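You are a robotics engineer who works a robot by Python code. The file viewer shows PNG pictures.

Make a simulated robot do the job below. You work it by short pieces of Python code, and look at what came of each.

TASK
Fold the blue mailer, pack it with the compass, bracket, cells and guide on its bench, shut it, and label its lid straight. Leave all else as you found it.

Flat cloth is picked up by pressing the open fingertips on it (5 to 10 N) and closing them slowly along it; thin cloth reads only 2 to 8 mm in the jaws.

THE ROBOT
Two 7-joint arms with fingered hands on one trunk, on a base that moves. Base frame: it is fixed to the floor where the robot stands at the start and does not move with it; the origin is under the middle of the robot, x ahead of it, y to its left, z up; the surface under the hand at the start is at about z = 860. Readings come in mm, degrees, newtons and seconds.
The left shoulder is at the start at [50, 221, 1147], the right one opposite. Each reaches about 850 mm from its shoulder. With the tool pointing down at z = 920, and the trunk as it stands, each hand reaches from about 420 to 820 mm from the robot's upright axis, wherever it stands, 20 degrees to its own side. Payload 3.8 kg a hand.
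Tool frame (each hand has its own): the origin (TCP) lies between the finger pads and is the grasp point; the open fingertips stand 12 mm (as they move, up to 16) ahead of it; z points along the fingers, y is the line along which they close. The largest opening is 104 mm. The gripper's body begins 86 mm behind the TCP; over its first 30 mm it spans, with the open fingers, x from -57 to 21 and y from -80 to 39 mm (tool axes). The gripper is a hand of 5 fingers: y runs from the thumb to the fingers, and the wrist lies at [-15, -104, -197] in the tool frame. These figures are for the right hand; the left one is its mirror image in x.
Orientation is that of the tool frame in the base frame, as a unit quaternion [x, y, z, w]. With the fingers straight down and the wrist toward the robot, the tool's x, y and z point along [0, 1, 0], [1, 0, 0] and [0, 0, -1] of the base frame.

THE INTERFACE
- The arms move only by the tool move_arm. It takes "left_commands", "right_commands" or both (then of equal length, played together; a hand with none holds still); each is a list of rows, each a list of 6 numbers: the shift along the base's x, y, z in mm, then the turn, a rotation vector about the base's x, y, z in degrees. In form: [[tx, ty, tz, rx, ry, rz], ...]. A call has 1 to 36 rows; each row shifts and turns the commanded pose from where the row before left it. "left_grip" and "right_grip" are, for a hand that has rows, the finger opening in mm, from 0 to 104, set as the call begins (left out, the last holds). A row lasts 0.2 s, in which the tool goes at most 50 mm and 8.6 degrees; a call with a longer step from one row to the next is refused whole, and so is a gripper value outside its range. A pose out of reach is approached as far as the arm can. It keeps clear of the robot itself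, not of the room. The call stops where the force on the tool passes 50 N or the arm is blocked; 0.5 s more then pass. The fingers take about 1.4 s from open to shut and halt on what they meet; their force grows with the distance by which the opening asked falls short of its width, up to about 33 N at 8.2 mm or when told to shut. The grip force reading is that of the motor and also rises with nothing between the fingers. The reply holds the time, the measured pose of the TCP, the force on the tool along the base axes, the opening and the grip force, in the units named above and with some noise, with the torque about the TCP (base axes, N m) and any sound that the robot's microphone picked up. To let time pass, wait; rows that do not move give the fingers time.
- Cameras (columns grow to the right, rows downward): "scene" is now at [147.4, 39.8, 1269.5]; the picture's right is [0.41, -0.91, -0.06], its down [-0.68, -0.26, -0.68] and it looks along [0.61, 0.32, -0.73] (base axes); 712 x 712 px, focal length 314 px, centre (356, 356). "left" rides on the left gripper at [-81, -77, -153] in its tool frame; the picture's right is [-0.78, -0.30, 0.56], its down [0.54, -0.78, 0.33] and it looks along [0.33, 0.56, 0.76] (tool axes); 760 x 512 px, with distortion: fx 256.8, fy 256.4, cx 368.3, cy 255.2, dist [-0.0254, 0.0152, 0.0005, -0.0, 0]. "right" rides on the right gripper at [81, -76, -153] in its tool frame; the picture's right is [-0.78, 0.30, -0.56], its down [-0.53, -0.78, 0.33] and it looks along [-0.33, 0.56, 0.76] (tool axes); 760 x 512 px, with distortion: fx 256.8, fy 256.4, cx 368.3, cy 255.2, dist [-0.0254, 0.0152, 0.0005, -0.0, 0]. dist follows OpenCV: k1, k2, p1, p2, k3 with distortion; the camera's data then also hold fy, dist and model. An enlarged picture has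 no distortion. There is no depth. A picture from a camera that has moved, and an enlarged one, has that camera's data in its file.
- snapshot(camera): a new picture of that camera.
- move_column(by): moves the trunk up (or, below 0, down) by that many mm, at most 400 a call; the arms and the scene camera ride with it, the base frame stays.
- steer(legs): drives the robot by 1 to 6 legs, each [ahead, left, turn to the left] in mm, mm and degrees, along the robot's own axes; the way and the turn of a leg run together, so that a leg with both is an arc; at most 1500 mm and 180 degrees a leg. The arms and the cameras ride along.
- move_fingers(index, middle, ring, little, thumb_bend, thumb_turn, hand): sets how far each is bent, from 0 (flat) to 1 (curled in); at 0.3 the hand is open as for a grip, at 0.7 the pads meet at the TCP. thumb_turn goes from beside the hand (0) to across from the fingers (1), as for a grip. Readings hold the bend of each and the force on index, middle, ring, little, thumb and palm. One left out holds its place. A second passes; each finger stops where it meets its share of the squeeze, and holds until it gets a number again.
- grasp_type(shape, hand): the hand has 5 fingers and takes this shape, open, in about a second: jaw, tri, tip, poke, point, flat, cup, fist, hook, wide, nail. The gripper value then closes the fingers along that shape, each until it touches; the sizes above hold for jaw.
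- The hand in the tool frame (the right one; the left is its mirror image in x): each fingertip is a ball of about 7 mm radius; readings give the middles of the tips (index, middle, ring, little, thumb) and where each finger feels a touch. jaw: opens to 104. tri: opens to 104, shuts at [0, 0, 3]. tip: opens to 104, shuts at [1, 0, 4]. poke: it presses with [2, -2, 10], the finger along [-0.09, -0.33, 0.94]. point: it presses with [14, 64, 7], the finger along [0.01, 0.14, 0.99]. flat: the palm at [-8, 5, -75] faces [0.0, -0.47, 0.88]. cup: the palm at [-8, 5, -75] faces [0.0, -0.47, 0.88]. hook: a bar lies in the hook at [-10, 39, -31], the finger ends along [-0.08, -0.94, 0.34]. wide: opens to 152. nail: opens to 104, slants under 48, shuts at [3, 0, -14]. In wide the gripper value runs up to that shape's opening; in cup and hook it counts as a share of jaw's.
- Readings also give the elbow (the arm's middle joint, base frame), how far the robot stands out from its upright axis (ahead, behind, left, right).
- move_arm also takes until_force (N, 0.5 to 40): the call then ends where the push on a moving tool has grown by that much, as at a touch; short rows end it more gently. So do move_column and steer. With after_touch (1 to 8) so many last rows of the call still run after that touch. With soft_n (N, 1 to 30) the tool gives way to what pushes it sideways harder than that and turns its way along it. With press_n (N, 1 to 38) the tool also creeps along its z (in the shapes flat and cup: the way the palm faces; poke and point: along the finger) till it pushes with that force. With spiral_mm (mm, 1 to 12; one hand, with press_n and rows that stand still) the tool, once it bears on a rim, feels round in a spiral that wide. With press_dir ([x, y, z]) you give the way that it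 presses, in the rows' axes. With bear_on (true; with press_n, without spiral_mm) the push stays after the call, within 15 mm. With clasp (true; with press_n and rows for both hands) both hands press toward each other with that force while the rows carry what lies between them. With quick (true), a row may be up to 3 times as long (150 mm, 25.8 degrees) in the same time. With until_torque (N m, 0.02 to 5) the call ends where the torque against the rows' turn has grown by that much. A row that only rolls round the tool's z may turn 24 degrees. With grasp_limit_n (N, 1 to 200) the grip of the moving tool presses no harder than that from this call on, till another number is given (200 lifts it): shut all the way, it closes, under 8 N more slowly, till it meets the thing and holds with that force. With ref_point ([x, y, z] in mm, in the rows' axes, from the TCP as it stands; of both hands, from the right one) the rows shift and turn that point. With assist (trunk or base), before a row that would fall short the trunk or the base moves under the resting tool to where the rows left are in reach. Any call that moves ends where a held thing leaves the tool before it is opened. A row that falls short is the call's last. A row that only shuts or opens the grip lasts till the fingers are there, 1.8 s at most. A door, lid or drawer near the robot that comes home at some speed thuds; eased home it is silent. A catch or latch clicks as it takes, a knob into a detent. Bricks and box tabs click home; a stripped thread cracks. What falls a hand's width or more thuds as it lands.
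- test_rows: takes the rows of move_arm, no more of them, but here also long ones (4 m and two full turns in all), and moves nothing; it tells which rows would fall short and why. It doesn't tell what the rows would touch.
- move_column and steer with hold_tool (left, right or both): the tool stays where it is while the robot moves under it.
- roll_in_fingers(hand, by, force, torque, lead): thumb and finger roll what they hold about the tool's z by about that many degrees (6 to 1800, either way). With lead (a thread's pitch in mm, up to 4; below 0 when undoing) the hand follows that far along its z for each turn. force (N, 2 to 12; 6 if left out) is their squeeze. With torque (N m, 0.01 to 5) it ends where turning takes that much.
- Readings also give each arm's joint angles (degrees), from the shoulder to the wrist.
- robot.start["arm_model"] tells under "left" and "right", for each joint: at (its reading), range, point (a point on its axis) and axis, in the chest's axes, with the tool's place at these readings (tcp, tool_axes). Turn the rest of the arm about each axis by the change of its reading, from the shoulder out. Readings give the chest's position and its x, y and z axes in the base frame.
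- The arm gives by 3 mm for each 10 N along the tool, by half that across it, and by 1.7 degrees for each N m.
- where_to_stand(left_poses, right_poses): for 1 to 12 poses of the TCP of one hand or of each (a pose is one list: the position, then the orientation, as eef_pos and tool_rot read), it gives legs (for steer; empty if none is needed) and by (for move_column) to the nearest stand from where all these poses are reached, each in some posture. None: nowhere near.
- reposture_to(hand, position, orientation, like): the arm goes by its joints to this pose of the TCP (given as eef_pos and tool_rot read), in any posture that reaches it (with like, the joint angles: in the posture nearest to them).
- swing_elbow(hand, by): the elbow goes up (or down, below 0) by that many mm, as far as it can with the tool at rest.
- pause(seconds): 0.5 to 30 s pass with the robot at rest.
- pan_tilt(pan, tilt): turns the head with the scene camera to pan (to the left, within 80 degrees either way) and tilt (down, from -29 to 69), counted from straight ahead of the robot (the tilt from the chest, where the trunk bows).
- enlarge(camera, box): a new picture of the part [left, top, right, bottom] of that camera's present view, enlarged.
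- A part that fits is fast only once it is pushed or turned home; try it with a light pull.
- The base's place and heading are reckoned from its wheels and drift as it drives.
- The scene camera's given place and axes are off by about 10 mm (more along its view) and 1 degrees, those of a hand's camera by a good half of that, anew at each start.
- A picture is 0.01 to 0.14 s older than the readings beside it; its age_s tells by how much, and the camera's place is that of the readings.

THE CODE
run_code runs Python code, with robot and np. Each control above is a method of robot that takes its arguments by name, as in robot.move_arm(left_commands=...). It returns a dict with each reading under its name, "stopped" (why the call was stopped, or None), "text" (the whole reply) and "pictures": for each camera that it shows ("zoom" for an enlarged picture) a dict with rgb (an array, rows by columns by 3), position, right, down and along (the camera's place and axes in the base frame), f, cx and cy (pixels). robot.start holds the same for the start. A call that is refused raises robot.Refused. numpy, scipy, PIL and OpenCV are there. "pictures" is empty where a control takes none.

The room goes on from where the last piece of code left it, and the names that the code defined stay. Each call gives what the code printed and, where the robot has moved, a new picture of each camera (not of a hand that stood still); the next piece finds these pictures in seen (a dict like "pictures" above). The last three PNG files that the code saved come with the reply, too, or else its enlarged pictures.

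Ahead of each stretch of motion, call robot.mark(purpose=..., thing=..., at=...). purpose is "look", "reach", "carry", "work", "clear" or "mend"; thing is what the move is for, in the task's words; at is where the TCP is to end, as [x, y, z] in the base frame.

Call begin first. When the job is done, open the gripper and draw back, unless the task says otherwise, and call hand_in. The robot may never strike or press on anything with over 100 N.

Request:
begin()

```text
The code runs in /workdir/runs/start0.
clock: 0.0
left_eef_pos: [404.2, 437.3, 1081.4]
left_tool_rot: [0.707, 0.707, 0.0, -0.001]
left_ft_force: [0.0, 0.5, 0.0]
left_moment: [-0.01, 0.03, 0.01]
left_finger_gap: 103.7
left_grasp_force: 0.0
left_shape: jaw
left_bend: [0.3, 0.3, 0.3, 0.3, 0.3, 0.97]
left_finger forces: [0.1, 0.1, 0.0, 0.1, 0.1, 0.0]
left_fingertips: [[-5.5, 57.8, 3.0], [10.9, 59.1, 3.6], [28.2, 60.0, 1.0], [42.6, 57.0, -19.0], [0.0, -59.3, 2.0]]
left_joint angles: [9.3, 64.9, 40.4, 119.4, 73.2, -101.3, 12.0]
left_elbow: [76.1, 493.9, 1041.1]
right_eef_pos: [536.6, -21.6, 1006.4]
right_tool_rot: [0.708, 0.707, 0.0, -0.001]
right_ft_force: [0.3, -0.4, -0.4]
right_moment: [-0.01, 0.0, -0.03]
right_finger_gap: 103.6
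right_grasp_force: 0.0
right_shape: jaw
right_bend: [0.3, 0.3, 0.3, 0.3, 0.3, 0.97]
right_finger forces: [0.0, 0.0, 0.0, 0.0, 0.0, 0.1]
right_fingertips: [[6.2, 57.7, 2.4], [-11.5, 59.9, 3.9], [-27.8, 59.9, 0.5], [-43.1, 57.3, -19.5], [0.4, -58.6, 1.7]]
right_joint angles: [85.5, 26.8, -66.9, 104.5, -132.7, 96.4, -114.0]
right_elbow: [318.6, -325.9, 1094.8]
trunk travel left (down, up): [-225.0, 231.0]
robot x, y, heading: [0.8, 0.1, -0.2]
stands out: [613.0, 316.0, 562.0, 398.0]
chest position: [12.1, 0.4, 1152.3]
chest axes: [[0.99, 0.0, -0.1411], [0.0, 1.0, -0.0001], [0.1411, 0.0001, 0.99]]
head pan, tilt: [24.2, 39.6]
at 0 s; pictures: scene, right, left
```

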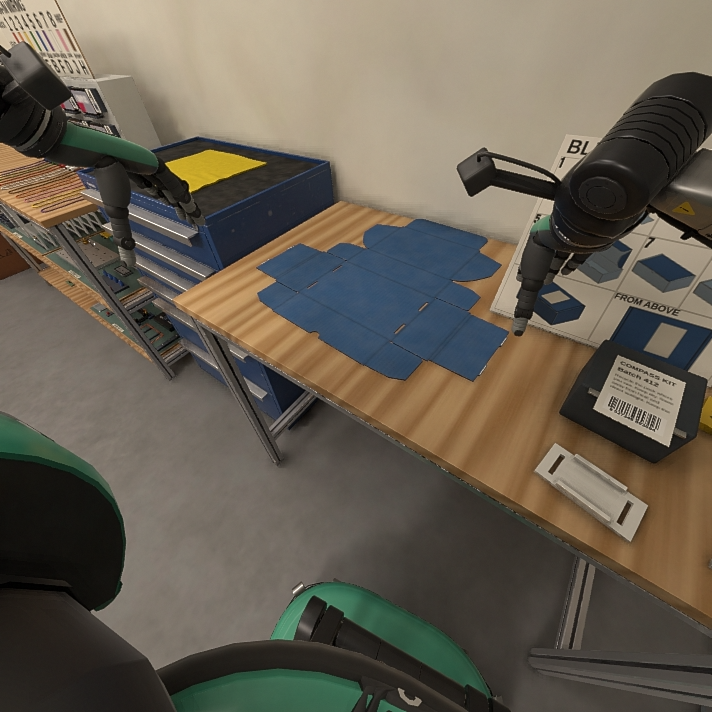

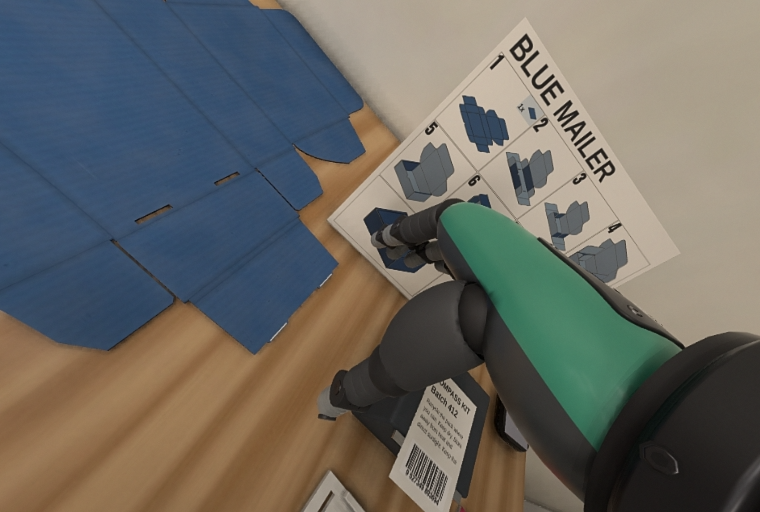

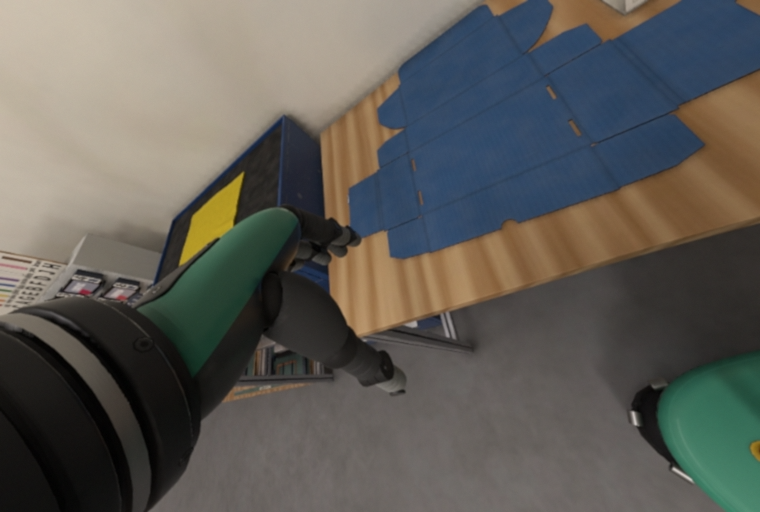

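```python
import numpy as np, json
from PIL import Image
print(robot.start.keys())
for k,v in robot.start['pictures'].items():
    print(k,{a:(b if a!='rgb' else b.shape) for a,b in v.items()})
print(robot.start['arm_model'])
r=robot.enlarge(camera='right',box=[320,10,700,310])
print(r['text'])
r=robot.enlarge(camera='scene',box=[490,130,712,450])
r=robot.enlarge(camera='scene',box=[240,180,540,400])
```

```text
dict_keys(['stopped', 'text', 'clock', 'left_eef_pos', 'left_tool_rot', 'left_ft_force', 'left_moment', 'left_finger_gap', 'left_grasp_force', 'left_shape', 'left_bend', 'left_finger forces', 'left_fingertips', 'left_joint angles', 'left_elbow', 'right_eef_pos', 'right_tool_rot', 'right_ft_force', 'right_moment', 'right_finger_gap', 'right_grasp_force', 'right_shape', 'right_bend', 'right_finger forces', 'right_fingertips', 'right_joint angles', 'right_elbow', 'trunk travel left (down, up)', 'robot x, y, heading', 'stands out', 'chest position', 'chest axes', 'head pan, tilt', 'pictures', 'arm_model'])
scene {'position': array([ 147.4,   39.8, 1269.5]), 'right': array([ 0.4053, -0.9124, -0.0576]), 'down': array([-0.6844, -0.261 , -0.6808]), 'along': array([ 0.6061,  0.3154, -0.7302]), 'f': 313.6, 'cx': 356.0, 'cy': 356.0, 'age_s': 0.094, 'rgb': (712, 712, 3)}
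right {'position': array([ 459.8,   58.7, 1158.5]), 'right': array([ 0.2969, -0.7756,  0.5571]), 'down': array([-0.7763, -0.5358, -0.3323]), 'along': array([ 0.5562, -0.3338, -0.7611]), 'f': 256.8, 'cx': 368.3, 'cy': 255.2, 'fy': 256.4, 'dist': array([-0.0254,  0.0152,  0.0005, -0.    ,  0.    ]), 'model': 'radial', 'age_s': 0.089, 'rgb': (512, 760, 3)}
left {'position': array([ 326.7,  356.7, 1232.5]), 'right': array([-0.297 , -0.7763, -0.556 ]), 'down': array([-0.7756,  0.5358, -0.3336]), 'along': array([ 0.5569,  0.3321, -0.7613]), 'f': 256.8, 'cx': 368.3, 'cy': 255.2, 'fy': 256.4, 'dist': array([-0.0254,  0.0152,  0.0005, -0.    ,  0.    ]), 'model': 'radial', 'age_s': 0.082, 'rgb': (512, 760, 3)}
{'left': {'at': [9.27, 64.91, 40.42, 119.37, 73.17, -101.26, 12.02], 'range': [[-66.0, 170.0], [-23.0, 147.0], [-147.0, 147.0], [2.0, 144.0], [-164.0, 164.0], [-115.0, 115.0], [-172.0, 172.0]], 'point': [[39.7, 152.0, 0.2], [39.7, 221.0, 0.3], [45.7, 300.3, -36.4], [79.1, 493.6, -101.2], [146.9, 499.4, -16.0], [267.0, 453.8, 166.3], [306.0, 453.8, 127.5]], 'axis': [[0.0, -1.0, -0.0001], [0.9869, 0.0, 0.1613], [-0.0684, -0.9057, 0.4184], [0.7511, -0.3228, -0.5758], [-0.5386, 0.2047, -0.8173], [-0.1478, -0.978, -0.1475], [-0.7084, 0.0006, 0.7058]], 'slides': [False, False, False, False, False, False, False], 'tcp': [398.2, 438.7, -14.2], 'tool_axes': [[0.0008, 1.0, -0.0001], [0.99, -0.0008, 0.141], [0.141, -0.0002, -0.99]]}, 'right': {'at': [85.49, 26.78, -66.9, 104.54, -132.67, 96.38, -113.98], 'range': [[-66.0, 170.0], [-23.0, 147.0], [-147.0, 147.0], [2.0, 144.0], [-164.0, 164.0], [-115.0, 115.0], [-172.0, 172.0]], 'point': [[39.7, -152.2, 0.2], [39.7, -221.2, 0.2], [117.7, -260.7, -5.9], [312.7, -328.5, -9.7], [363.2, -240.0, 29.3], [409.2, -37.5, 110.6], [448.2, -37.5, 71.8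]], 'axis': [[0.0, -1.0, -0.0001], [-0.0785, 0.0001, -0.9969], [0.89, -0.4506, -0.0701], [-0.1041, -0.3503, 0.9308], [0.2064, 0.9079, 0.3648], [-0.6449, 0.4066, -0.6472], [0.7084, 0.0001, -0.7058]], 'slides': [False, False, False, False, False, False, False], 'tcp': [540.4, -22.5, -69.9], 'tool_axes': [[0.0, 1.0, 0.0002], [0.99, -0.0001, 0.141], [0.141, 0.0002, -0.99]]}}
1.68 times; it has an f, cx and cy of its own
at 0 s; pictures: 002_zoom.png, 003_zoom.png, 004_zoom.png
```

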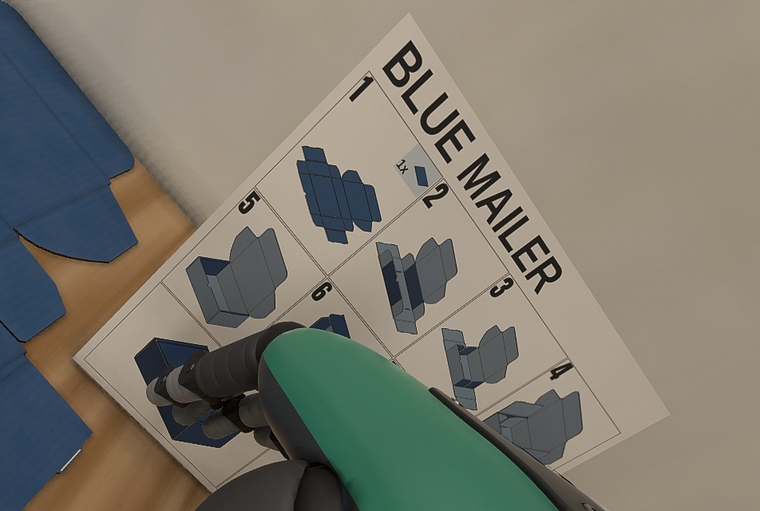

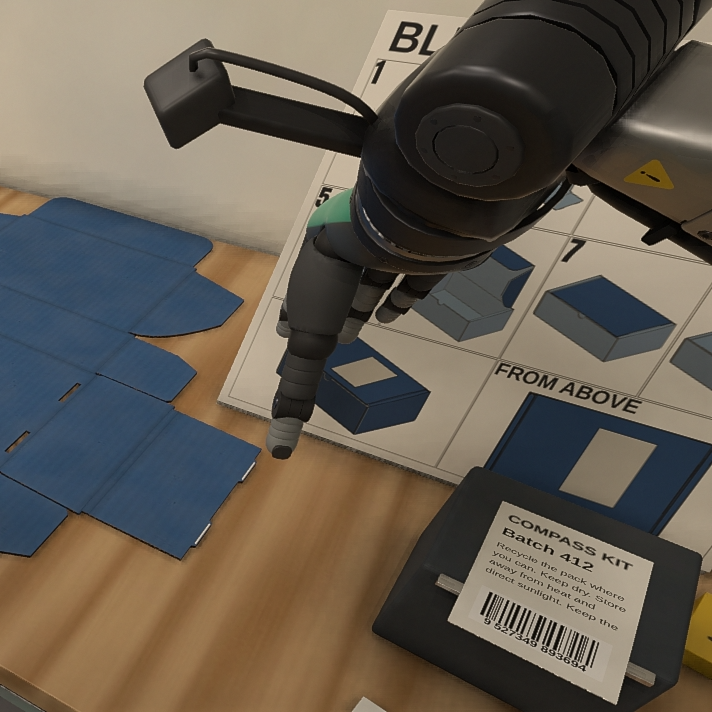

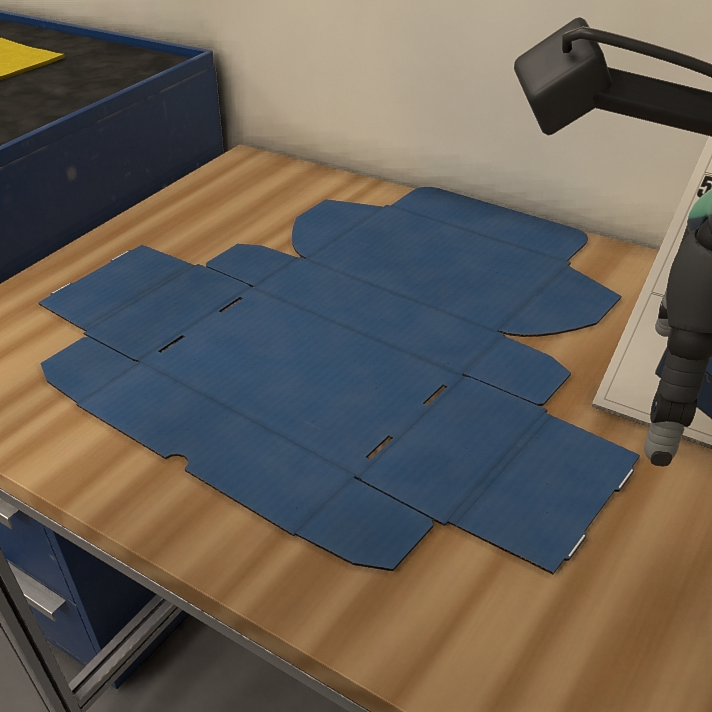

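```python
import cv2
from scipy.spatial.transform import Rotation as Rot
P0=robot.start['pictures']
S0z=r['pictures']['zoom']
robot.mark(purpose='look',thing='bench with compass, bracket, cells and guide',at=[536.6,-21.6,1006.4])
r=robot.pan_tilt(pan=-25,tilt=39)
print(r['text'])
```

```text
clock: 1.6
left_eef_pos: [404.2, 437.3, 1081.4]
left_tool_rot: [0.707, 0.707, 0.0, -0.001]
left_ft_force: [-0.2, 0.7, 0.0]
left_moment: [0.01, -0.01, -0.01]
left_finger_gap: 103.7
left_grasp_force: 0.1
left_shape: jaw
left_bend: [0.3, 0.3, 0.3, 0.3, 0.3, 0.97]
left_finger forces: [0.0, 0.1, 0.0, 0.1, 0.0, 0.0]
left_fingertips: [[-5.5, 57.8, 3.0], [10.9, 59.1, 3.6], [28.2, 60.0, 1.0], [42.6, 57.0, -19.0], [0.0, -59.3, 2.0]]
left_joint angles: [9.3, 64.9, 40.4, 119.4, 73.2, -101.3, 12.0]
left_elbow: [76.1, 493.9, 1041.1]
right_eef_pos: [536.6, -21.6, 1006.4]
right_tool_rot: [0.708, 0.707, 0.0, -0.001]
right_ft_force: [0.3, 0.5, -0.8]
right_moment: [-0.02, -0.03, -0.01]
right_finger_gap: 103.6
right_grasp_force: 0.0
right_shape: jaw
right_bend: [0.3, 0.3, 0.3, 0.3, 0.3, 0.97]
right_finger forces: [0.1, 0.0, 0.0, 0.1, 0.0, 0.1]
right_fingertips: [[6.2, 57.7, 2.4], [-11.5, 59.9, 3.9], [-27.8, 59.9, 0.5], [-43.1, 57.3, -19.5], [0.4, -58.6, 1.7]]
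right_joint angles: [85.5, 26.8, -66.9, 104.5, -132.7, 96.4, -114.0]
right_elbow: [318.6, -325.9, 1094.8]
trunk travel left (down, up): [-225.0, 231.0]
robot x, y, heading: [0.8, 0.1, -0.2]
stands out: [613.0, 316.0, 562.0, 398.0]
chest position: [12.1, 0.4, 1152.3]
chest axes: [[0.99, 0.0, -0.141], [0.0, 1.0, -0.0001], [0.141, 0.0001, 0.99]]
head pan, tilt: [-24.9, 38.9]
at 2 s; pictures: scene
```

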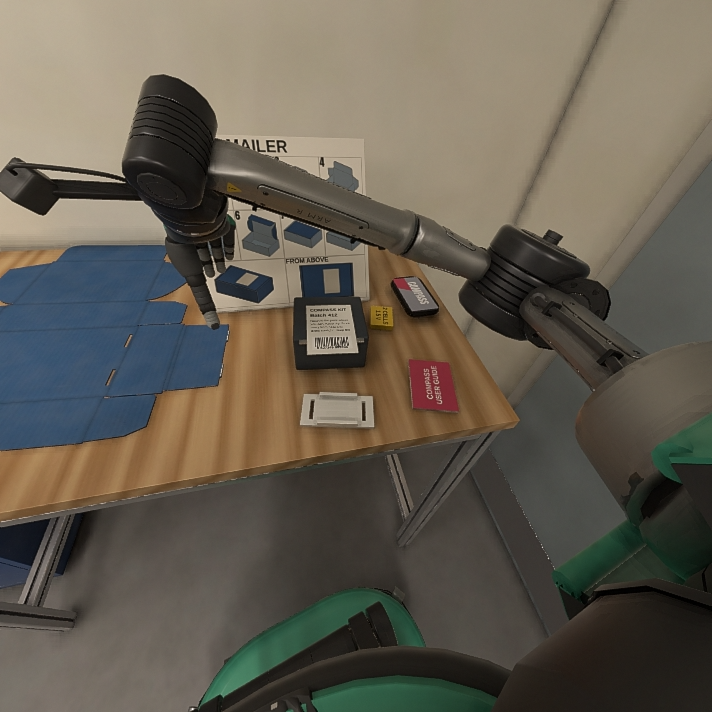

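```python
P1=r['pictures']['scene']
print({a:b for a,b in P1.items() if a!='rgb'})
Z1=robot.enlarge(camera='scene',box=[280,260,480,460])['pictures']['zoom']
Z2=robot.enlarge(camera='scene',box=[200,125,390,315])['pictures']['zoom']
Z3=robot.enlarge(camera='scene',box=[0,220,250,470])['pictures']['zoom']
```

```text
Traceback (most recent call last):
  File "code3", line 2, in <module>
    P1=r['pictures']['scene']
       ~~~~~~~~~~~~~^^^^^^^^^
KeyError: 'scene'
at 2 s; pictures: none, as the robot has not moved
```

```python
P1=robot.snapshot(camera='scene')['pictures']['scene']
print({a:b for a,b in P1.items() if a!='rgb'})
Z1=robot.enlarge(camera='scene',box=[280,260,480,460])['pictures']['zoom']
Z2=robot.enlarge(camera='scene',box=[200,125,390,315])['pictures']['zoom']
Z3=robot.enlarge(camera='scene',box=[0,220,250,470])['pictures']['zoom']
```

```text
{'position': array([ 147.6,  -40.9, 1270.6]), 'right': array([-0.4167, -0.9071,  0.0595]), 'down': array([-0.6738,  0.2643, -0.6901]), 'along': array([ 0.6102, -0.3276, -0.7213]), 'f': 313.6, 'cx': 356.0, 'cy': 356.0, 'age_s': 0.096}
at 2 s; pictures: 008_zoom.png, 009_zoom.png, 010_zoom.png
```

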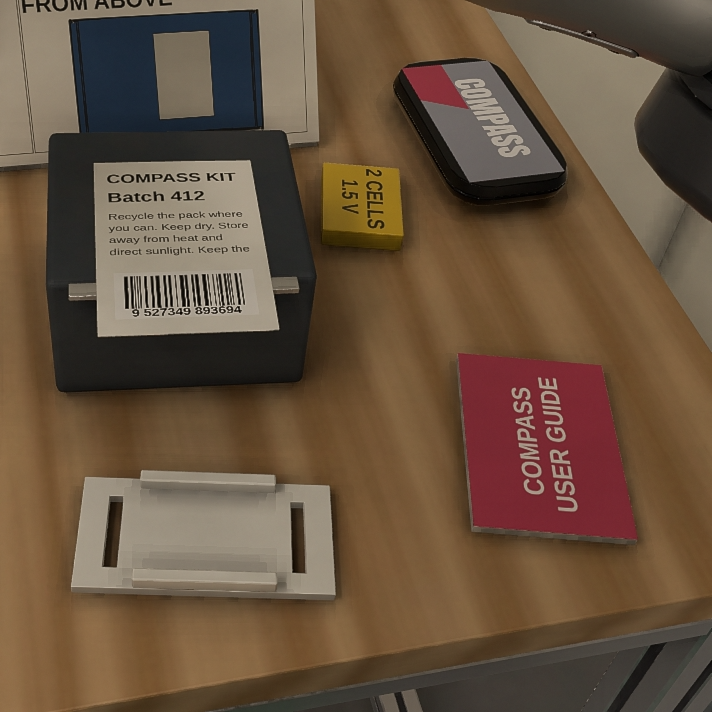

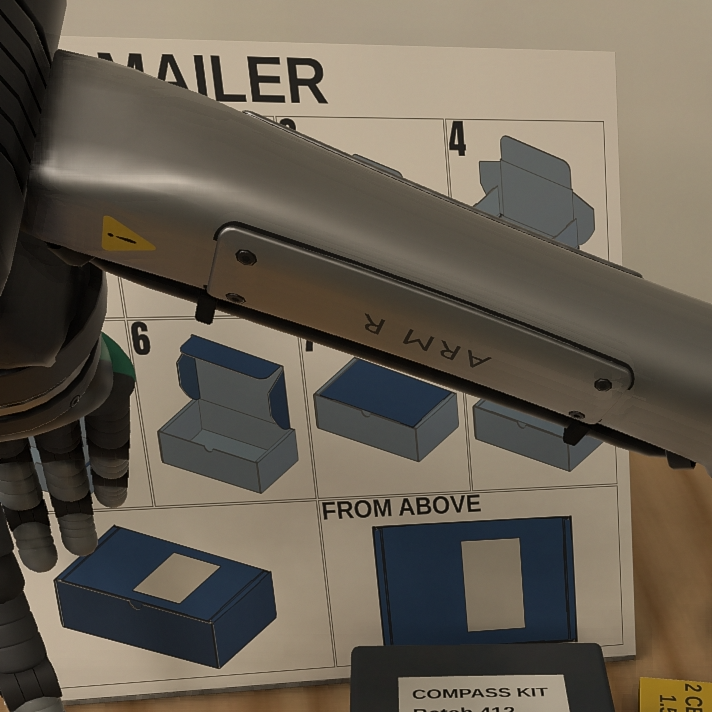

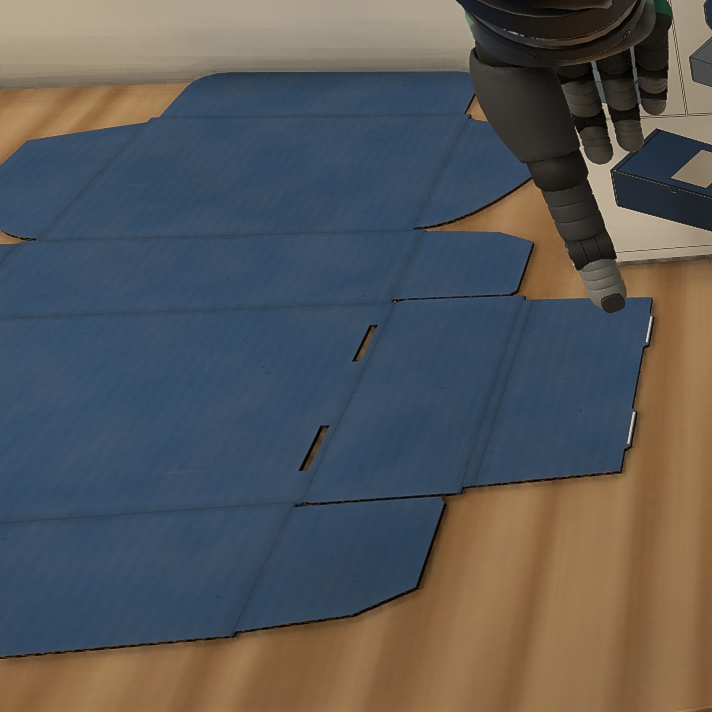

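```python
def proj(P,X):
    X=np.asarray(X,float)
    d=X-np.asarray(P['position'])
    x=d@np.asarray(P['right']); y=d@np.asarray(P['down']); z=d@np.asarray(P['along'])
    z=np.where(z<1,np.nan,z)
    a=x/z;b=y/z
    if 'dist' in P and P.get('dist') is not None:
        k1,k2,p1,p2,k3=P['dist']; r2=a*a+b*b
        s=1+k1*r2+k2*r2*r2+k3*r2**3
        a,b=a*s+2*p1*a*b+p2*(r2+2*a*a), b*s+p1*(r2+2*b*b)+2*p2*a*b
    return np.stack([P['cx']+P['f']*a,P['cy']+P.get('fy',P['f'])*b],-1)
def ray(P,uv):
    u,v=uv
    a=(u-P['cx'])/P['f']; b=(v-P['cy'])/P.get('fy',P['f'])
    if 'dist' in P and P.get('dist') is not None:
        k1,k2,p1,p2,k3=P['dist']; a0,b0=a,b
        for _ in range(20):
            r2=a*a+b*b; s=1+k1*r2+k2*r2*r2+k3*r2**3
            a=(a0-2*p1*a*b-p2*(r2+2*a*a))/s; b=(b0-p1*(r2+2*b*b)-2*p2*a*b)/s
    d=a*np.asarray(P['right'])+b*np.asarray(P['down'])+np.asarray(P['along'])
    return d/np.linalg.norm(d)
def hit(P,uv,z=860):
    d=ray(P,uv); p=np.asarray(P['position'])
    return p+d*(z-p[2])/d[2]
def tri(obs):
    A=np.zeros((3,3));b=np.zeros(3)
    for P,uv in obs:
        d=ray(P,uv);M=np.eye(3)-np.outer(d,d);A+=M;b+=M@np.asarray(P['position'])
    X=np.linalg.solve(A,b)
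    return X,[float(np.linalg.norm(np.cross(X-np.asarray(P['position']),ray(P,uv)))) for P,uv in obs]
def topview(P,xr,yr,z=860,s=1.5,name=None,grid=50):
    xs=np.arange(xr[1],xr[0],-1/s); ys=np.arange(yr[1],yr[0],-1/s)
    X,Y=np.meshgrid(xs,ys,indexing='ij')
    uv=proj(P,np.stack([X,Y,np.full_like(X,z)],-1)).astype(np.float32)
    uv=np.nan_to_num(uv,nan=-10)
    im=cv2.remap(P['rgb'],uv[...,0],uv[...,1],cv2.INTER_CUBIC)
    im=np.ascontiguousarray(im)
    if grid:
        ov=im.copy()
        for x in range(int(np.ceil(xr[0]/grid))*grid,int(xr[1])+1,grid):
            rr=int(round((xr[1]-x)*s)); cv2.line(ov,(0,rr),(im.shape[1],rr),(255,255,255),1)
        for y in range(int(np.ceil(yr[0]/grid))*grid,int(yr[1])+1,grid):
            c=int(round((yr[1]-y)*s)); cv2.line(ov,(c,0),(c,im.shape[0]),(255,255,255),1)
        im=cv2.addWeighted(im,0.8,ov,0.2,0)
        for x in range(int(np.ceil(xr[0]/grid))*grid,int(xr[1])+1,grid):
            rr=int(round((xr[1]-x)*s)); cv2.putText(im,str(x),(2,rr-2),0,0.4,(255,255,0),1)
        for y in range(int(np.ceil(yr[0]/grid))*grid,int(yr[1])+1,grid):
            c=int(round((yr[1]-y)*s)); cv2.putText(im,str(y),(c+2,12),0,0.4,(255,255,0),1)
    if name: Image.fromarray(im).save(name)
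    return im
a=topview(S0z,(330,950),(-100,650),name='a.png',s=1.3)
a=topview(P0['left'],(330,950),(-100,650),name='b.png',s=1.3)
a=topview(P1,(200,950),(-550,350),name='c.png',s=1.2)
```

```text
at 2 s; pictures: a.png, b.png, c.png
```

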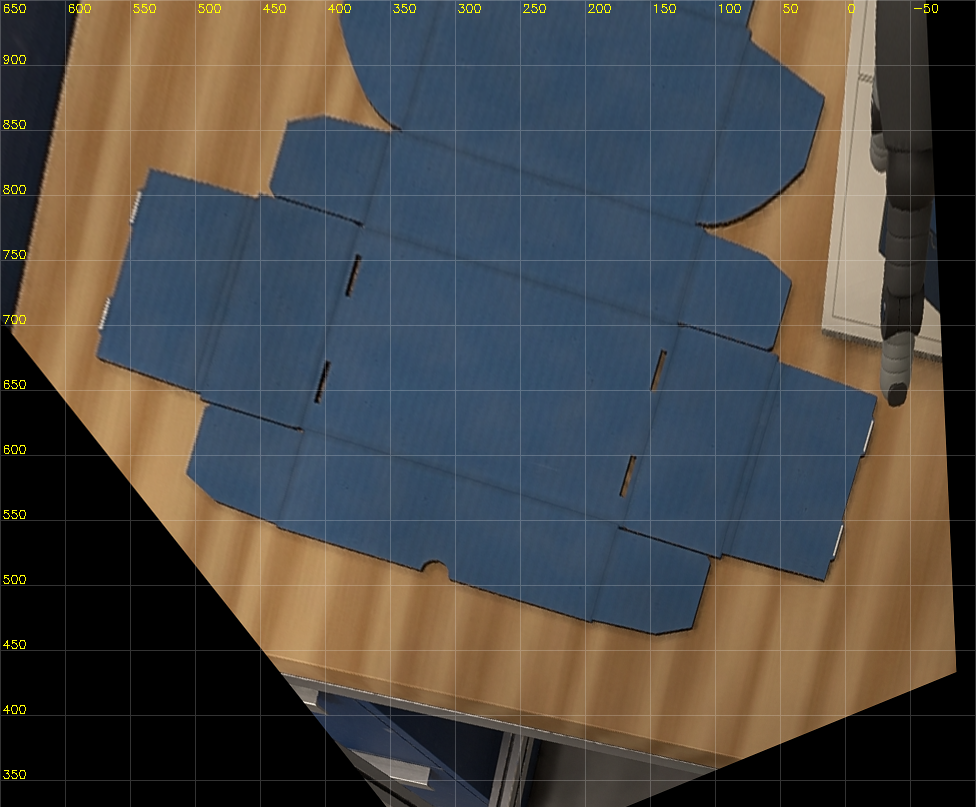

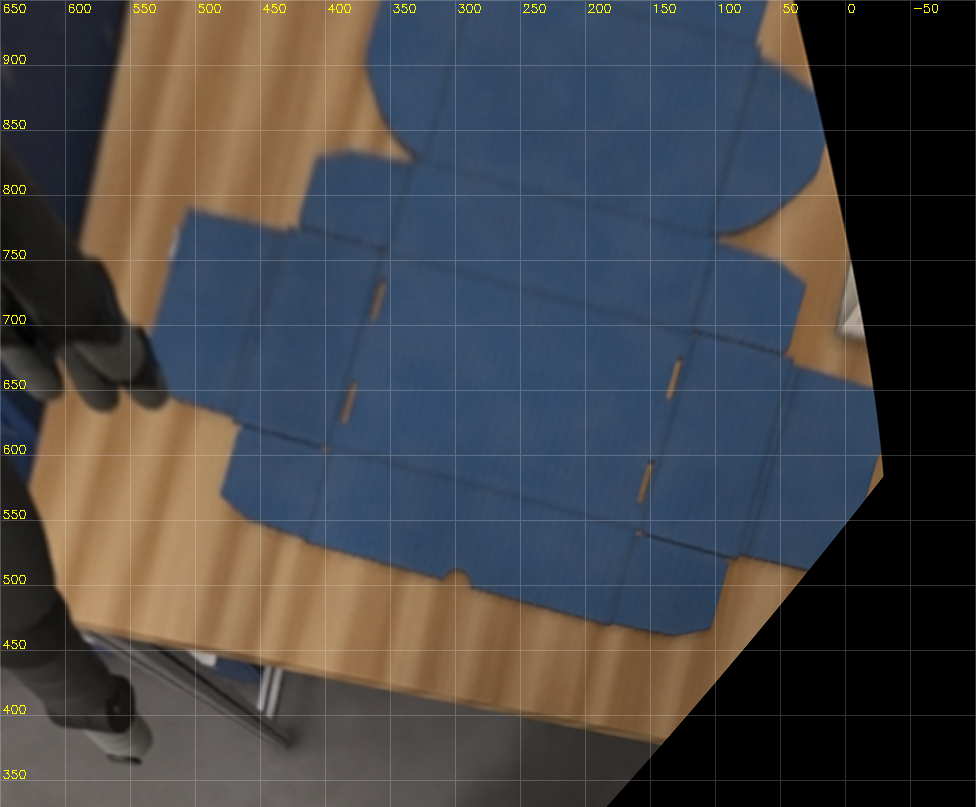

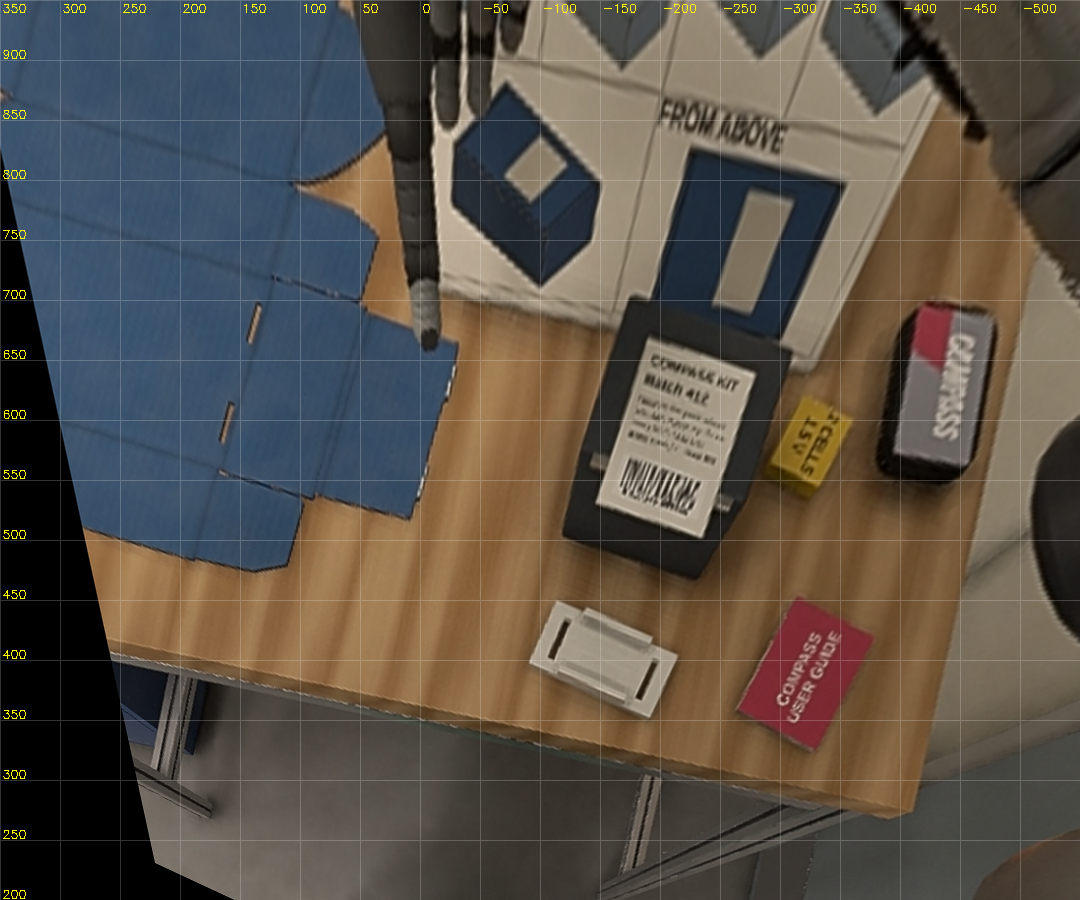

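```python
ZR1=robot.enlarge(camera='right',box=[0,0,380,380])['pictures']['zoom']
ZL1=robot.enlarge(camera='left',box=[330,60,600,270])['pictures']['zoom']
ZL2=robot.enlarge(camera='left',box=[480,0,760,200])['pictures']['zoom']
for Z in (ZR1,ZL1,ZL2): print({a:(b if a!='rgb' else b.shape) for a,b in Z.items()})
```

```text
{'position': array([ 459.8,   58.7, 1158.5]), 'right': array([ 0.2968, -0.7756,  0.5571]), 'down': array([-0.7763, -0.5358, -0.3323]), 'along': array([ 0.5563, -0.3338, -0.7611]), 'f': 341.0, 'cx': 515.5, 'cy': 343.3, 'age_s': 0.092, 'rgb': (511, 760, 3)}
{'position': array([ 326.7,  356.7, 1232.5]), 'right': array([-0.2971, -0.7763, -0.5559]), 'down': array([-0.7756,  0.5358, -0.3336]), 'along': array([ 0.5569,  0.3321, -0.7613]), 'f': 617.0, 'cx': 145.1, 'cy': 475.1, 'age_s': 0.084, 'rgb': (511, 760, 3)}
{'position': array([ 326.7,  356.7, 1232.5]), 'right': array([-0.2971, -0.7763, -0.5559]), 'down': array([-0.7756,  0.5358, -0.3336]), 'along': array([ 0.5569,  0.3321, -0.7613]), 'f': 643.9, 'cx': -213.7, 'cy': 647.3, 'age_s': 0.084, 'rgb': (511, 760, 3)}
at 2 s; pictures: 011_zoom.png, 012_zoom.png, 013_zoom.png
```

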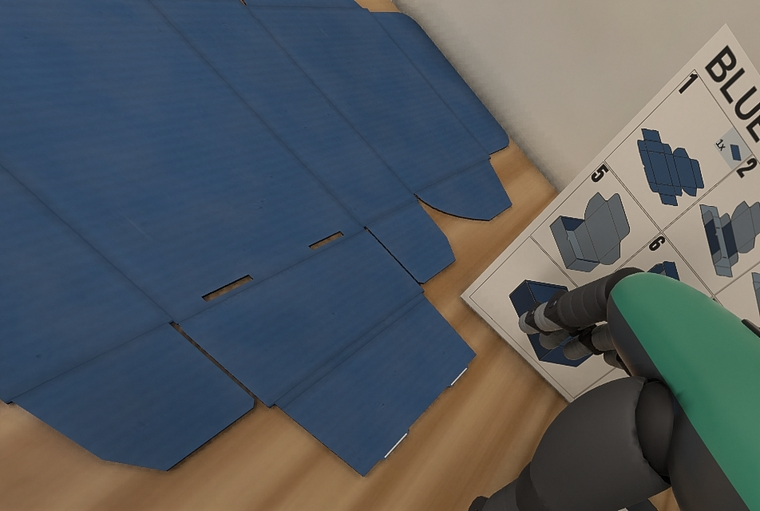

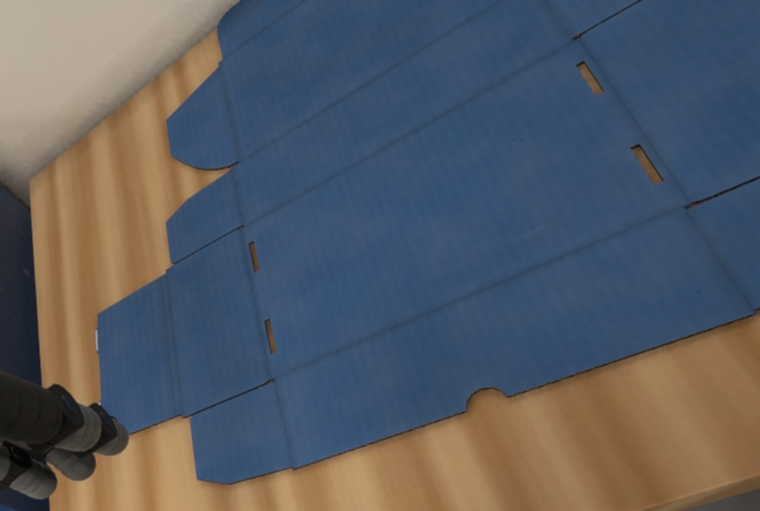

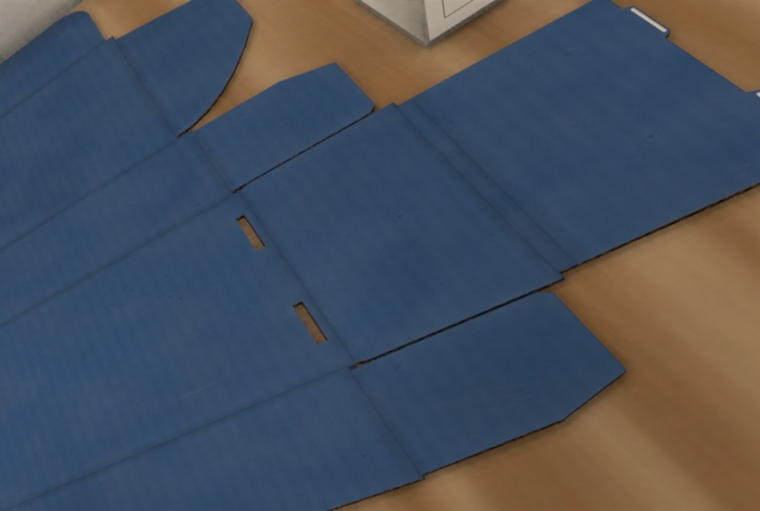

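```python
def montage(items,name,h=14,sc=6,cols=6):
    tiles=[]
    for lab,P,uv in items:
        M=np.array([[sc,0,h*sc-sc*(uv[0]-0.0)],[0,sc,h*sc-sc*(uv[1]-0.0)]],float)
        # pixel centre i lies at coordinate i+0.5
        M[0,2]+=0.5*sc-0.5; M[1,2]+=0.5*sc-0.5
        t=cv2.warpAffine(P['rgb'],M,(2*h*sc,2*h*sc),flags=cv2.INTER_CUBIC)
        t=np.clip(t.astype(float)*1.5,0,255).astype(np.uint8)
        c=h*sc
        cv2.line(t,(c-12,c),(c-4,c),(255,0,0),1);cv2.line(t,(c+4,c),(c+12,c),(255,0,0),1)
        cv2.line(t,(c,c-12),(c,c-4),(255,0,0),1);cv2.line(t,(c,c+4),(c,c+12),(255,0,0),1)
        cv2.putText(t,lab,(2,12),0,0.45,(255,255,0),1)
        tiles.append(t)
    while len(tiles)%cols: tiles.append(np.zeros_like(tiles[0]))
    im=np.vstack([np.hstack(tiles[i:i+cols]) for i in range(0,len(tiles),cols)])
    Image.fromarray(im).save(name)
IM=dict(S0z=S0z,Z3=Z3,ZR1=ZR1,ZL1=ZL1,ZL2=ZL2)
OB={
 'sRF':dict(S0z=(379.5,447),Z3=(314,448.5),ZR1=(227.5,288),ZL1=(647,164.5),ZL2=(310,323)),
 'sRB':dict(S0z=(435,394.5),Z3=(365,343),ZR1=(326,240.5),ZL1=(590,78),ZL2=(250.5,232.5)),
 'sLF':dict(S0z=(172,343.5),ZL1=(270.5,336)),
 'sLB':dict(S0z=(230.5,304),ZL1=(254.5,257)),
 'RflapF':dict(S0z=(554,572),Z3=(621,471),ZR1=(364,476)),
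 'RflapB':dict(S0z=(639,457),Z3=(652,298),ZR1=(476,355)),
 'LflapB':dict(S0z=(142,245),ZL1=(98,315)),
 'earFR1':dict(S0z=(394,569),Z3=(417,587),ZR1=(167,470),ZL2=(625,370)),
 'earFR2':dict(S0z=(355,564),Z3=(354,614),ZR1=(105,461),ZL2=(563,419)),
 'earBR1':dict(S0z=(570,374),Z3=(533,241),ZR1=(454,260),ZL2=(336,63)),
 'earFL1':dict(S0z=(41,365),ZL1=(197,479)),
 'earBL1':dict(S0z=(238,244),ZL1=(166,222)),
 'wingR1':dict(S0z=(621,297),ZR1=(511,205)),
 'wingR2':dict(S0z=(596,323),ZR1=(491,220),ZL2=(252,18)),
 'wingL1':dict(S0z=(327,199),ZL1=(167,119)),
 'fwR':dict(S0z=(295,534),Z3=(234,635),ZL1=(756,315),ZL2=(423,480)),
 'fwL':dict(S0z=(78,404),ZL1=(293,468)),
 'owRF':dict(S0z=(446,524),Z3=(462,492),ZR1=(270,407),ZL2=(564,278)),
 'owRB':dict(S0z=(547,407),Z3=(525,297),ZL2=(394,103)),
 'lidR':dict(S0z=(569,264),ZR1=(487,160),ZL2=(112,38)),
 'sheet':dict(S0z=(593,403),ZR1=(460,296),ZL2=(427,42)),
 'tabL':dict(S0z=(239,144),ZL1=(30,178)),
}
items=[(k+' '+c,IM[c],uv) for k,o in OB.items() for c,uv in o.items()]
print(len(items))
montage(items[:36],'a.png',cols=7);montage(items[36:],'b.png',cols=7)
```

```text
66
at 2 s; pictures: a.png, b.png
```

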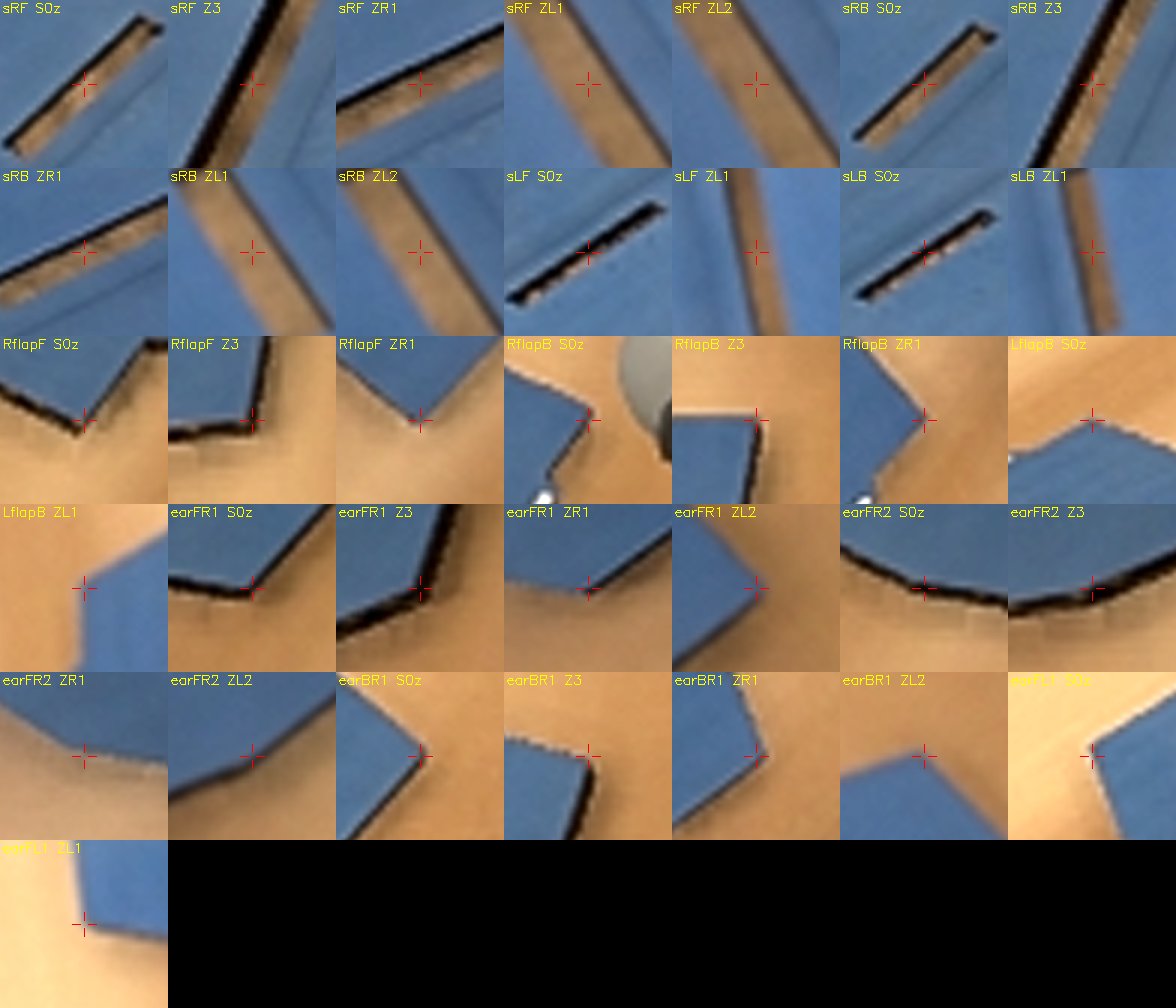

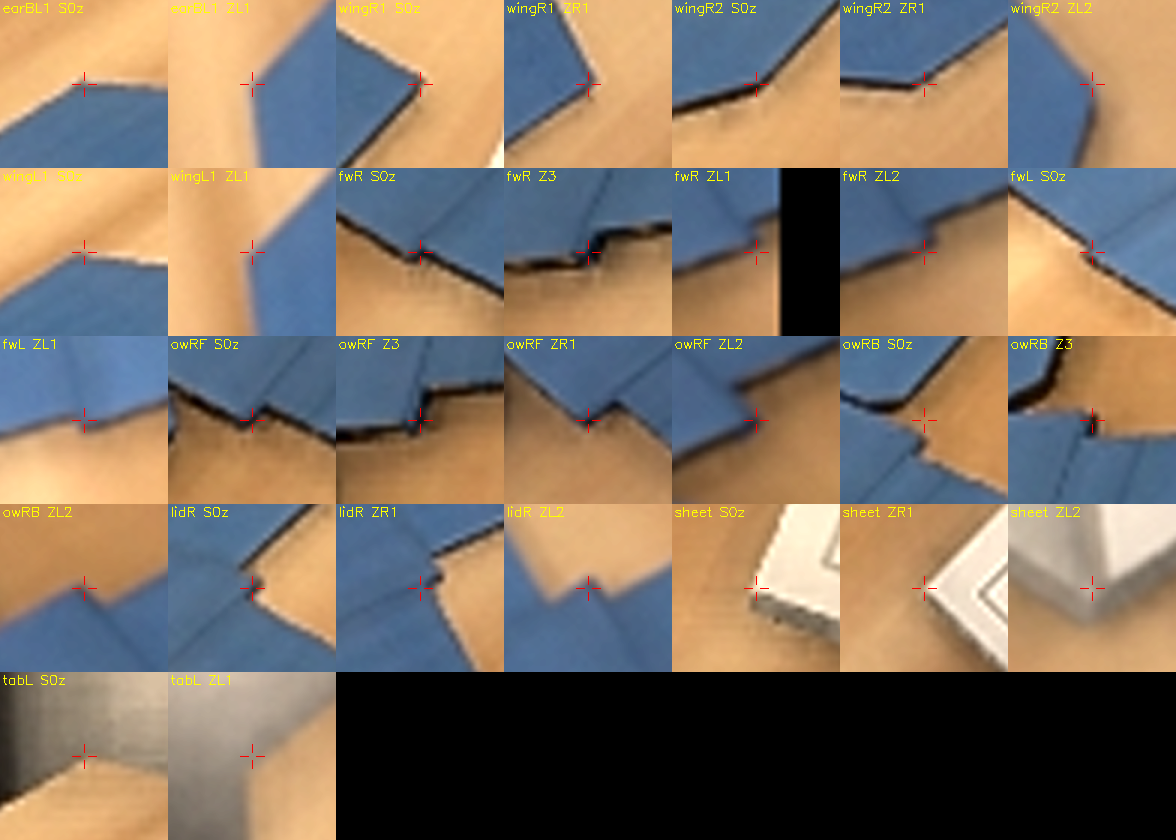

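```python
from scipy.optimize import least_squares
OB['owRB']['S0z']=(547,410); OB['earFR2']['ZR1']=(103,460); OB['wingR2']['ZL2']=(252,22); OB['wingR2']['ZR1']=(489,220); OB['tabL']['S0z']=(240,145); OB['wingL1']['S0z']=(327,200)
OB['earBR1']['ZR1']=(455,260);OB['earBR1']['ZL2']=(335,62); OB['sheet']['S0z']=(592,404); OB['sheet']['ZR1']=(460.5,296.5); OB['sheet']['ZL2']=(429,40)
CAMOF=dict(S0z='scene',Z3='scene',ZR1='right',ZL1='left',ZL2='left')
CAL={'scene':np.zeros(6),'right':np.zeros(6),'left':np.zeros(6)}
def fix(P,cam,cal=None):
    c=(cal or CAL)[cam]
    R=np.stack([P['right'],P['down'],P['along']],1)
    Q=dict(P); Q['position']=np.asarray(P['position'])+R@c[:3]
    R2=R@Rot.from_rotvec(np.radians(c[3:])).as_matrix()
    Q['right'],Q['down'],Q['along']=R2.T
    return Q
def tips(r,h):
    R=Rot.from_quat(r[h+'_tool_rot']).as_matrix()
    return np.array(r[h+'_eef_pos'])+np.array(r[h+'_fingertips'])@R.T
KNOWN=[]  # (P,cam,uv,X,sigma px)
def bundle(OB,IM,CAMOF,extra=None,verbose=True):
    keys=list(OB)
    X0=[tri([(fix(IM[c],CAMOF[c]),uv) for c,uv in OB[k].items()])[0] for k in keys]
    cams=['scene','right','left']
    def un(p): return {c:p[6*i:6*i+6] for i,c in enumerate(cams)},dict(zip(keys,p[18:].reshape(-1,3)))
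    def f(p):
        cal,X=un(p); res=[]
        F={c:fix(IM[c],CAMOF[c],cal) for c in IM}
        for k in keys:
            for c,uv in OB[k].items(): res+=list((proj(F[c],X[k])-uv)/1.0)
        for P,cam,uv,Xk,s in KNOWN: res+=list((proj(fix(P,cam,cal),Xk)-uv)/s)
        res+=list(cal['scene']/[6,6,10,.7,.7,.7]); res+=list(cal['right']/[3.5,3.5,6,.45,.45,.45]); res+=list(cal['left']/[3.5,3.5,6,.45,.45,.45])
        if extra: res+=list(extra(X))
        return np.array(res)
    s=least_squares(f,np.concatenate([CAL[c] for c in cams]+X0),loss='soft_l1')
    cal,X=un(s.x)
    if verbose:
        print(s.cost,{c:np.round(v,2) for c,v in cal.items()})
        for k in keys: print(k,np.round(X[k],1),[round(float(np.linalg.norm(proj(fix(IM[c],CAMOF[c],cal),X[k])-uv)),1) for c,uv in OB[k].items()])
    return cal,X
np.set_printoptions(suppress=True,precision=2,linewidth=150)
cal,X=bundle(OB,IM,CAMOF,extra=lambda X:[(X[k][2]-X['sRF'][2])/0.3 for k in ('sRB','sLF','sLB')]+[(X['tabL'][2]-X['sRF'][2]+2)/1])
tR=tips(robot.start,'right');tL=tips(robot.start,'left')
ZT=robot.enlarge(camera='right',box=[290,190,470,440])['pictures']['zoom']
ZTL=robot.enlarge(camera='left',box=[280,190,460,440])['pictures']['zoom']
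it=[]
for nm,P,cam,T in (('S0z',S0z,'scene',tR),('Z3',Z3,'scene',tR),('ZT',ZT,'right',tR),('ZTL',ZTL,'left',tL),('S0',P0['scene'],'scene',tL)):
    for i in (0,1,2,4):
        uv=proj(fix(P,cam,cal),T[i]); print(nm,i,uv); it.append((nm+' %d'%i,P,uv))
montage(it,'a.png',h=30,sc=3,cols=4)
```

```text
15.997614497872348 {'scene': array([ 3.27, -0.59, -6.12, -0.94,  0.54, -0.73]), 'right': array([ 0.79, -0.14, 13.14,  0.29,  0.09,  0.09]), 'left': array([ 0.37,  1.62, -7.41,  0.05, -0.53,  0.42])}
sRF [574.7 154.3 861.3] [0.4, 0.3, 0.3, 0.1, 0.2]
sRB [654.9 131.4 861.3] [0.3, 0.4, 0.1, 0.4, 0.1]
sLF [639.6 383.2 861.3] [0.1, 0.1]
sLB [718.8 360.4 861.3] [0.6, 0.4]
RflapF [500.1   3.9 860.8] [0.5, 0.4, 0.3]
RflapB [640.2 -36.2 860.1] [0.7, 0.4, 0.4]
LflapB [793.5 509.5 860. ] [0.5, 0.5]
earFR1 [461.7 105.4 861.4] [0.5, 0.6, 0.4, 0.6]
earFR2 [456.4 132.4 861.3] [1.4, 0.4, 0.4, 0.5]
earBR1 [726.4  29.9 860.8] [1.2, 0.4, 0.3, 0.2]
earFL1 [570.7 485.8 857.7] [0.8, 0.7]
earBL1 [833.8 408.3 859.5] [0.1, 0.1]
wingR1 [871.1   5.2 857.4] [0.1, 0.1]
wingR2 [813.8  21.  859. ] [0.6, 1.3, 1.2]
wingL1 [967.  354.  858.2] [0.4, 0.3]
fwR [464.6 182.  860.6] [1.1, 1.3, 1.2, 0.9]
fwL [532.8 417.9 859.7] [0.3, 0.3]
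owRF [515.3  83.3 860.9] [0.0, 0.1, 0.3, 0.1]
owRB [668.9  39.7 860.6] [0.6, 0.8, 0.2]
lidR [913.3  62.6 858.8] [0.6, 1.4, 0.2]
sheet [688.4   6.7 863.5] [1.1, 0.6, 0.8]
tabL [1079.9  525.1  859.3] [0.6, 0.6]
S0z 0 [670.03 325.05]
S0z 1 [700.79 331.16]
S0z 2 [732.63 331.94]
S0z 4 [661.81 447.8 ]
Z3 0 [563.72 153.46]
Z3 1 [600.49 147.98]
Z3 2 [631.68 137.15]
Z3 4 [607.22 291.28]
ZT 0 [381.84 101.89]
ZT 1 [413.91 123.46]
ZT 2 [448.22 141.98]
ZT 4 [284.62 431.63]
ZTL 0 [350.68  99.1 ]
ZTL 1 [323.01 118.17]
ZTL 2 [290.88 135.61]
ZTL 4 [437.27 386.98]
S0 0 [201.36 220.03]
S0 1 [193.63 218.41]
S0 2 [184.5 214.7]
S0 4 [130.53 259.35]
at 2 s; pictures: a.png
```

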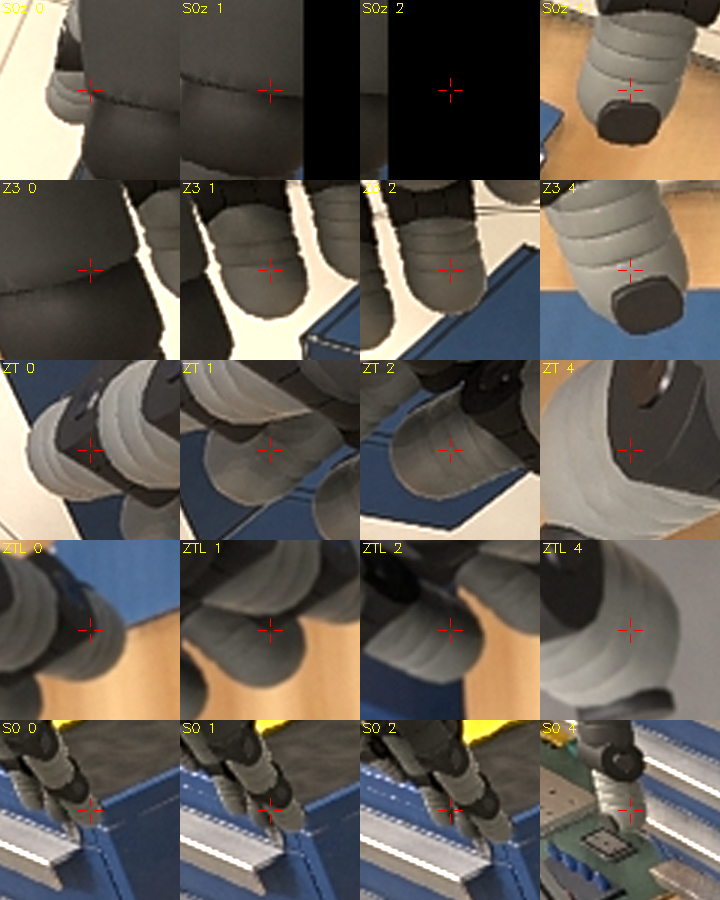

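```python
CAL.update(cal)
C0=np.mean([X[k] for k in ('sRF','sRB','sLF','sLB')],0); yaw0=-15.8
def Rz(d): return Rot.from_euler('z',d,degrees=True).as_matrix()
def Rx(d): return Rot.from_euler('x',d,degrees=True).as_matrix()
def Ry(d): return Rot.from_euler('y',d,degrees=True).as_matrix()
for k in X: print(k,np.round(Rz(yaw0).T@(X[k]-C0),1))
def inframe(P,C,yaw):
    R=Rz(yaw).T; Q=dict(P); Q['position']=R@(np.asarray(P['position'])-[C[0],C[1],0])
    for k in ('right','down','along'): Q[k]=R@np.asarray(P[k])
    return Q
a=topview(inframe(fix(S0z,'scene'),C0,yaw0),(-260,440),(-330,330),z=861,name='a.png',s=1.7,grid=20)
Image.fromarray(ZT['rgb']).save('b.png')
Image.fromarray(ZTL['rgb']).save('c.png')
```

```text
sRF [ -41.5 -118.8    0. ]
sRB [  41.9 -119.    -0. ]
sLF [-41.4 119.1   0. ]
sLB [ 41.  118.7   0. ]
RflapF [ -72.4 -283.9   -0.5]
RflapB [  73.4 -284.2   -1.2]
LflapB [ 72.3 282.5  -1.3]
earFR1 [-136.9 -196.7    0.1]
earFR2 [-149.4 -172.1   -0. ]
earBR1 [ 138.3 -197.2   -0.5]
earFL1 [-135.6  199.1   -3.6]
earBL1 [138.6 196.1  -1.8]
wingR1 [ 284.3 -181.6   -3.9]
wingR2 [ 224.8 -182.    -2.3]
wingL1 [281.6 180.2  -3.1]
fwR [-155.  -122.1   -0.7]
fwL [-153.6  123.4   -1.6]
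owRF [ -79.3 -203.3   -0.4]
owRB [  80.3 -203.4   -0.7]
lidR [ 309.3 -114.8   -2.5]
sheet [ 108.1 -229.9    2.2]
tabL [343.7 375.6  -1.9]
at 2 s; pictures: a.png, b.png, c.png
```

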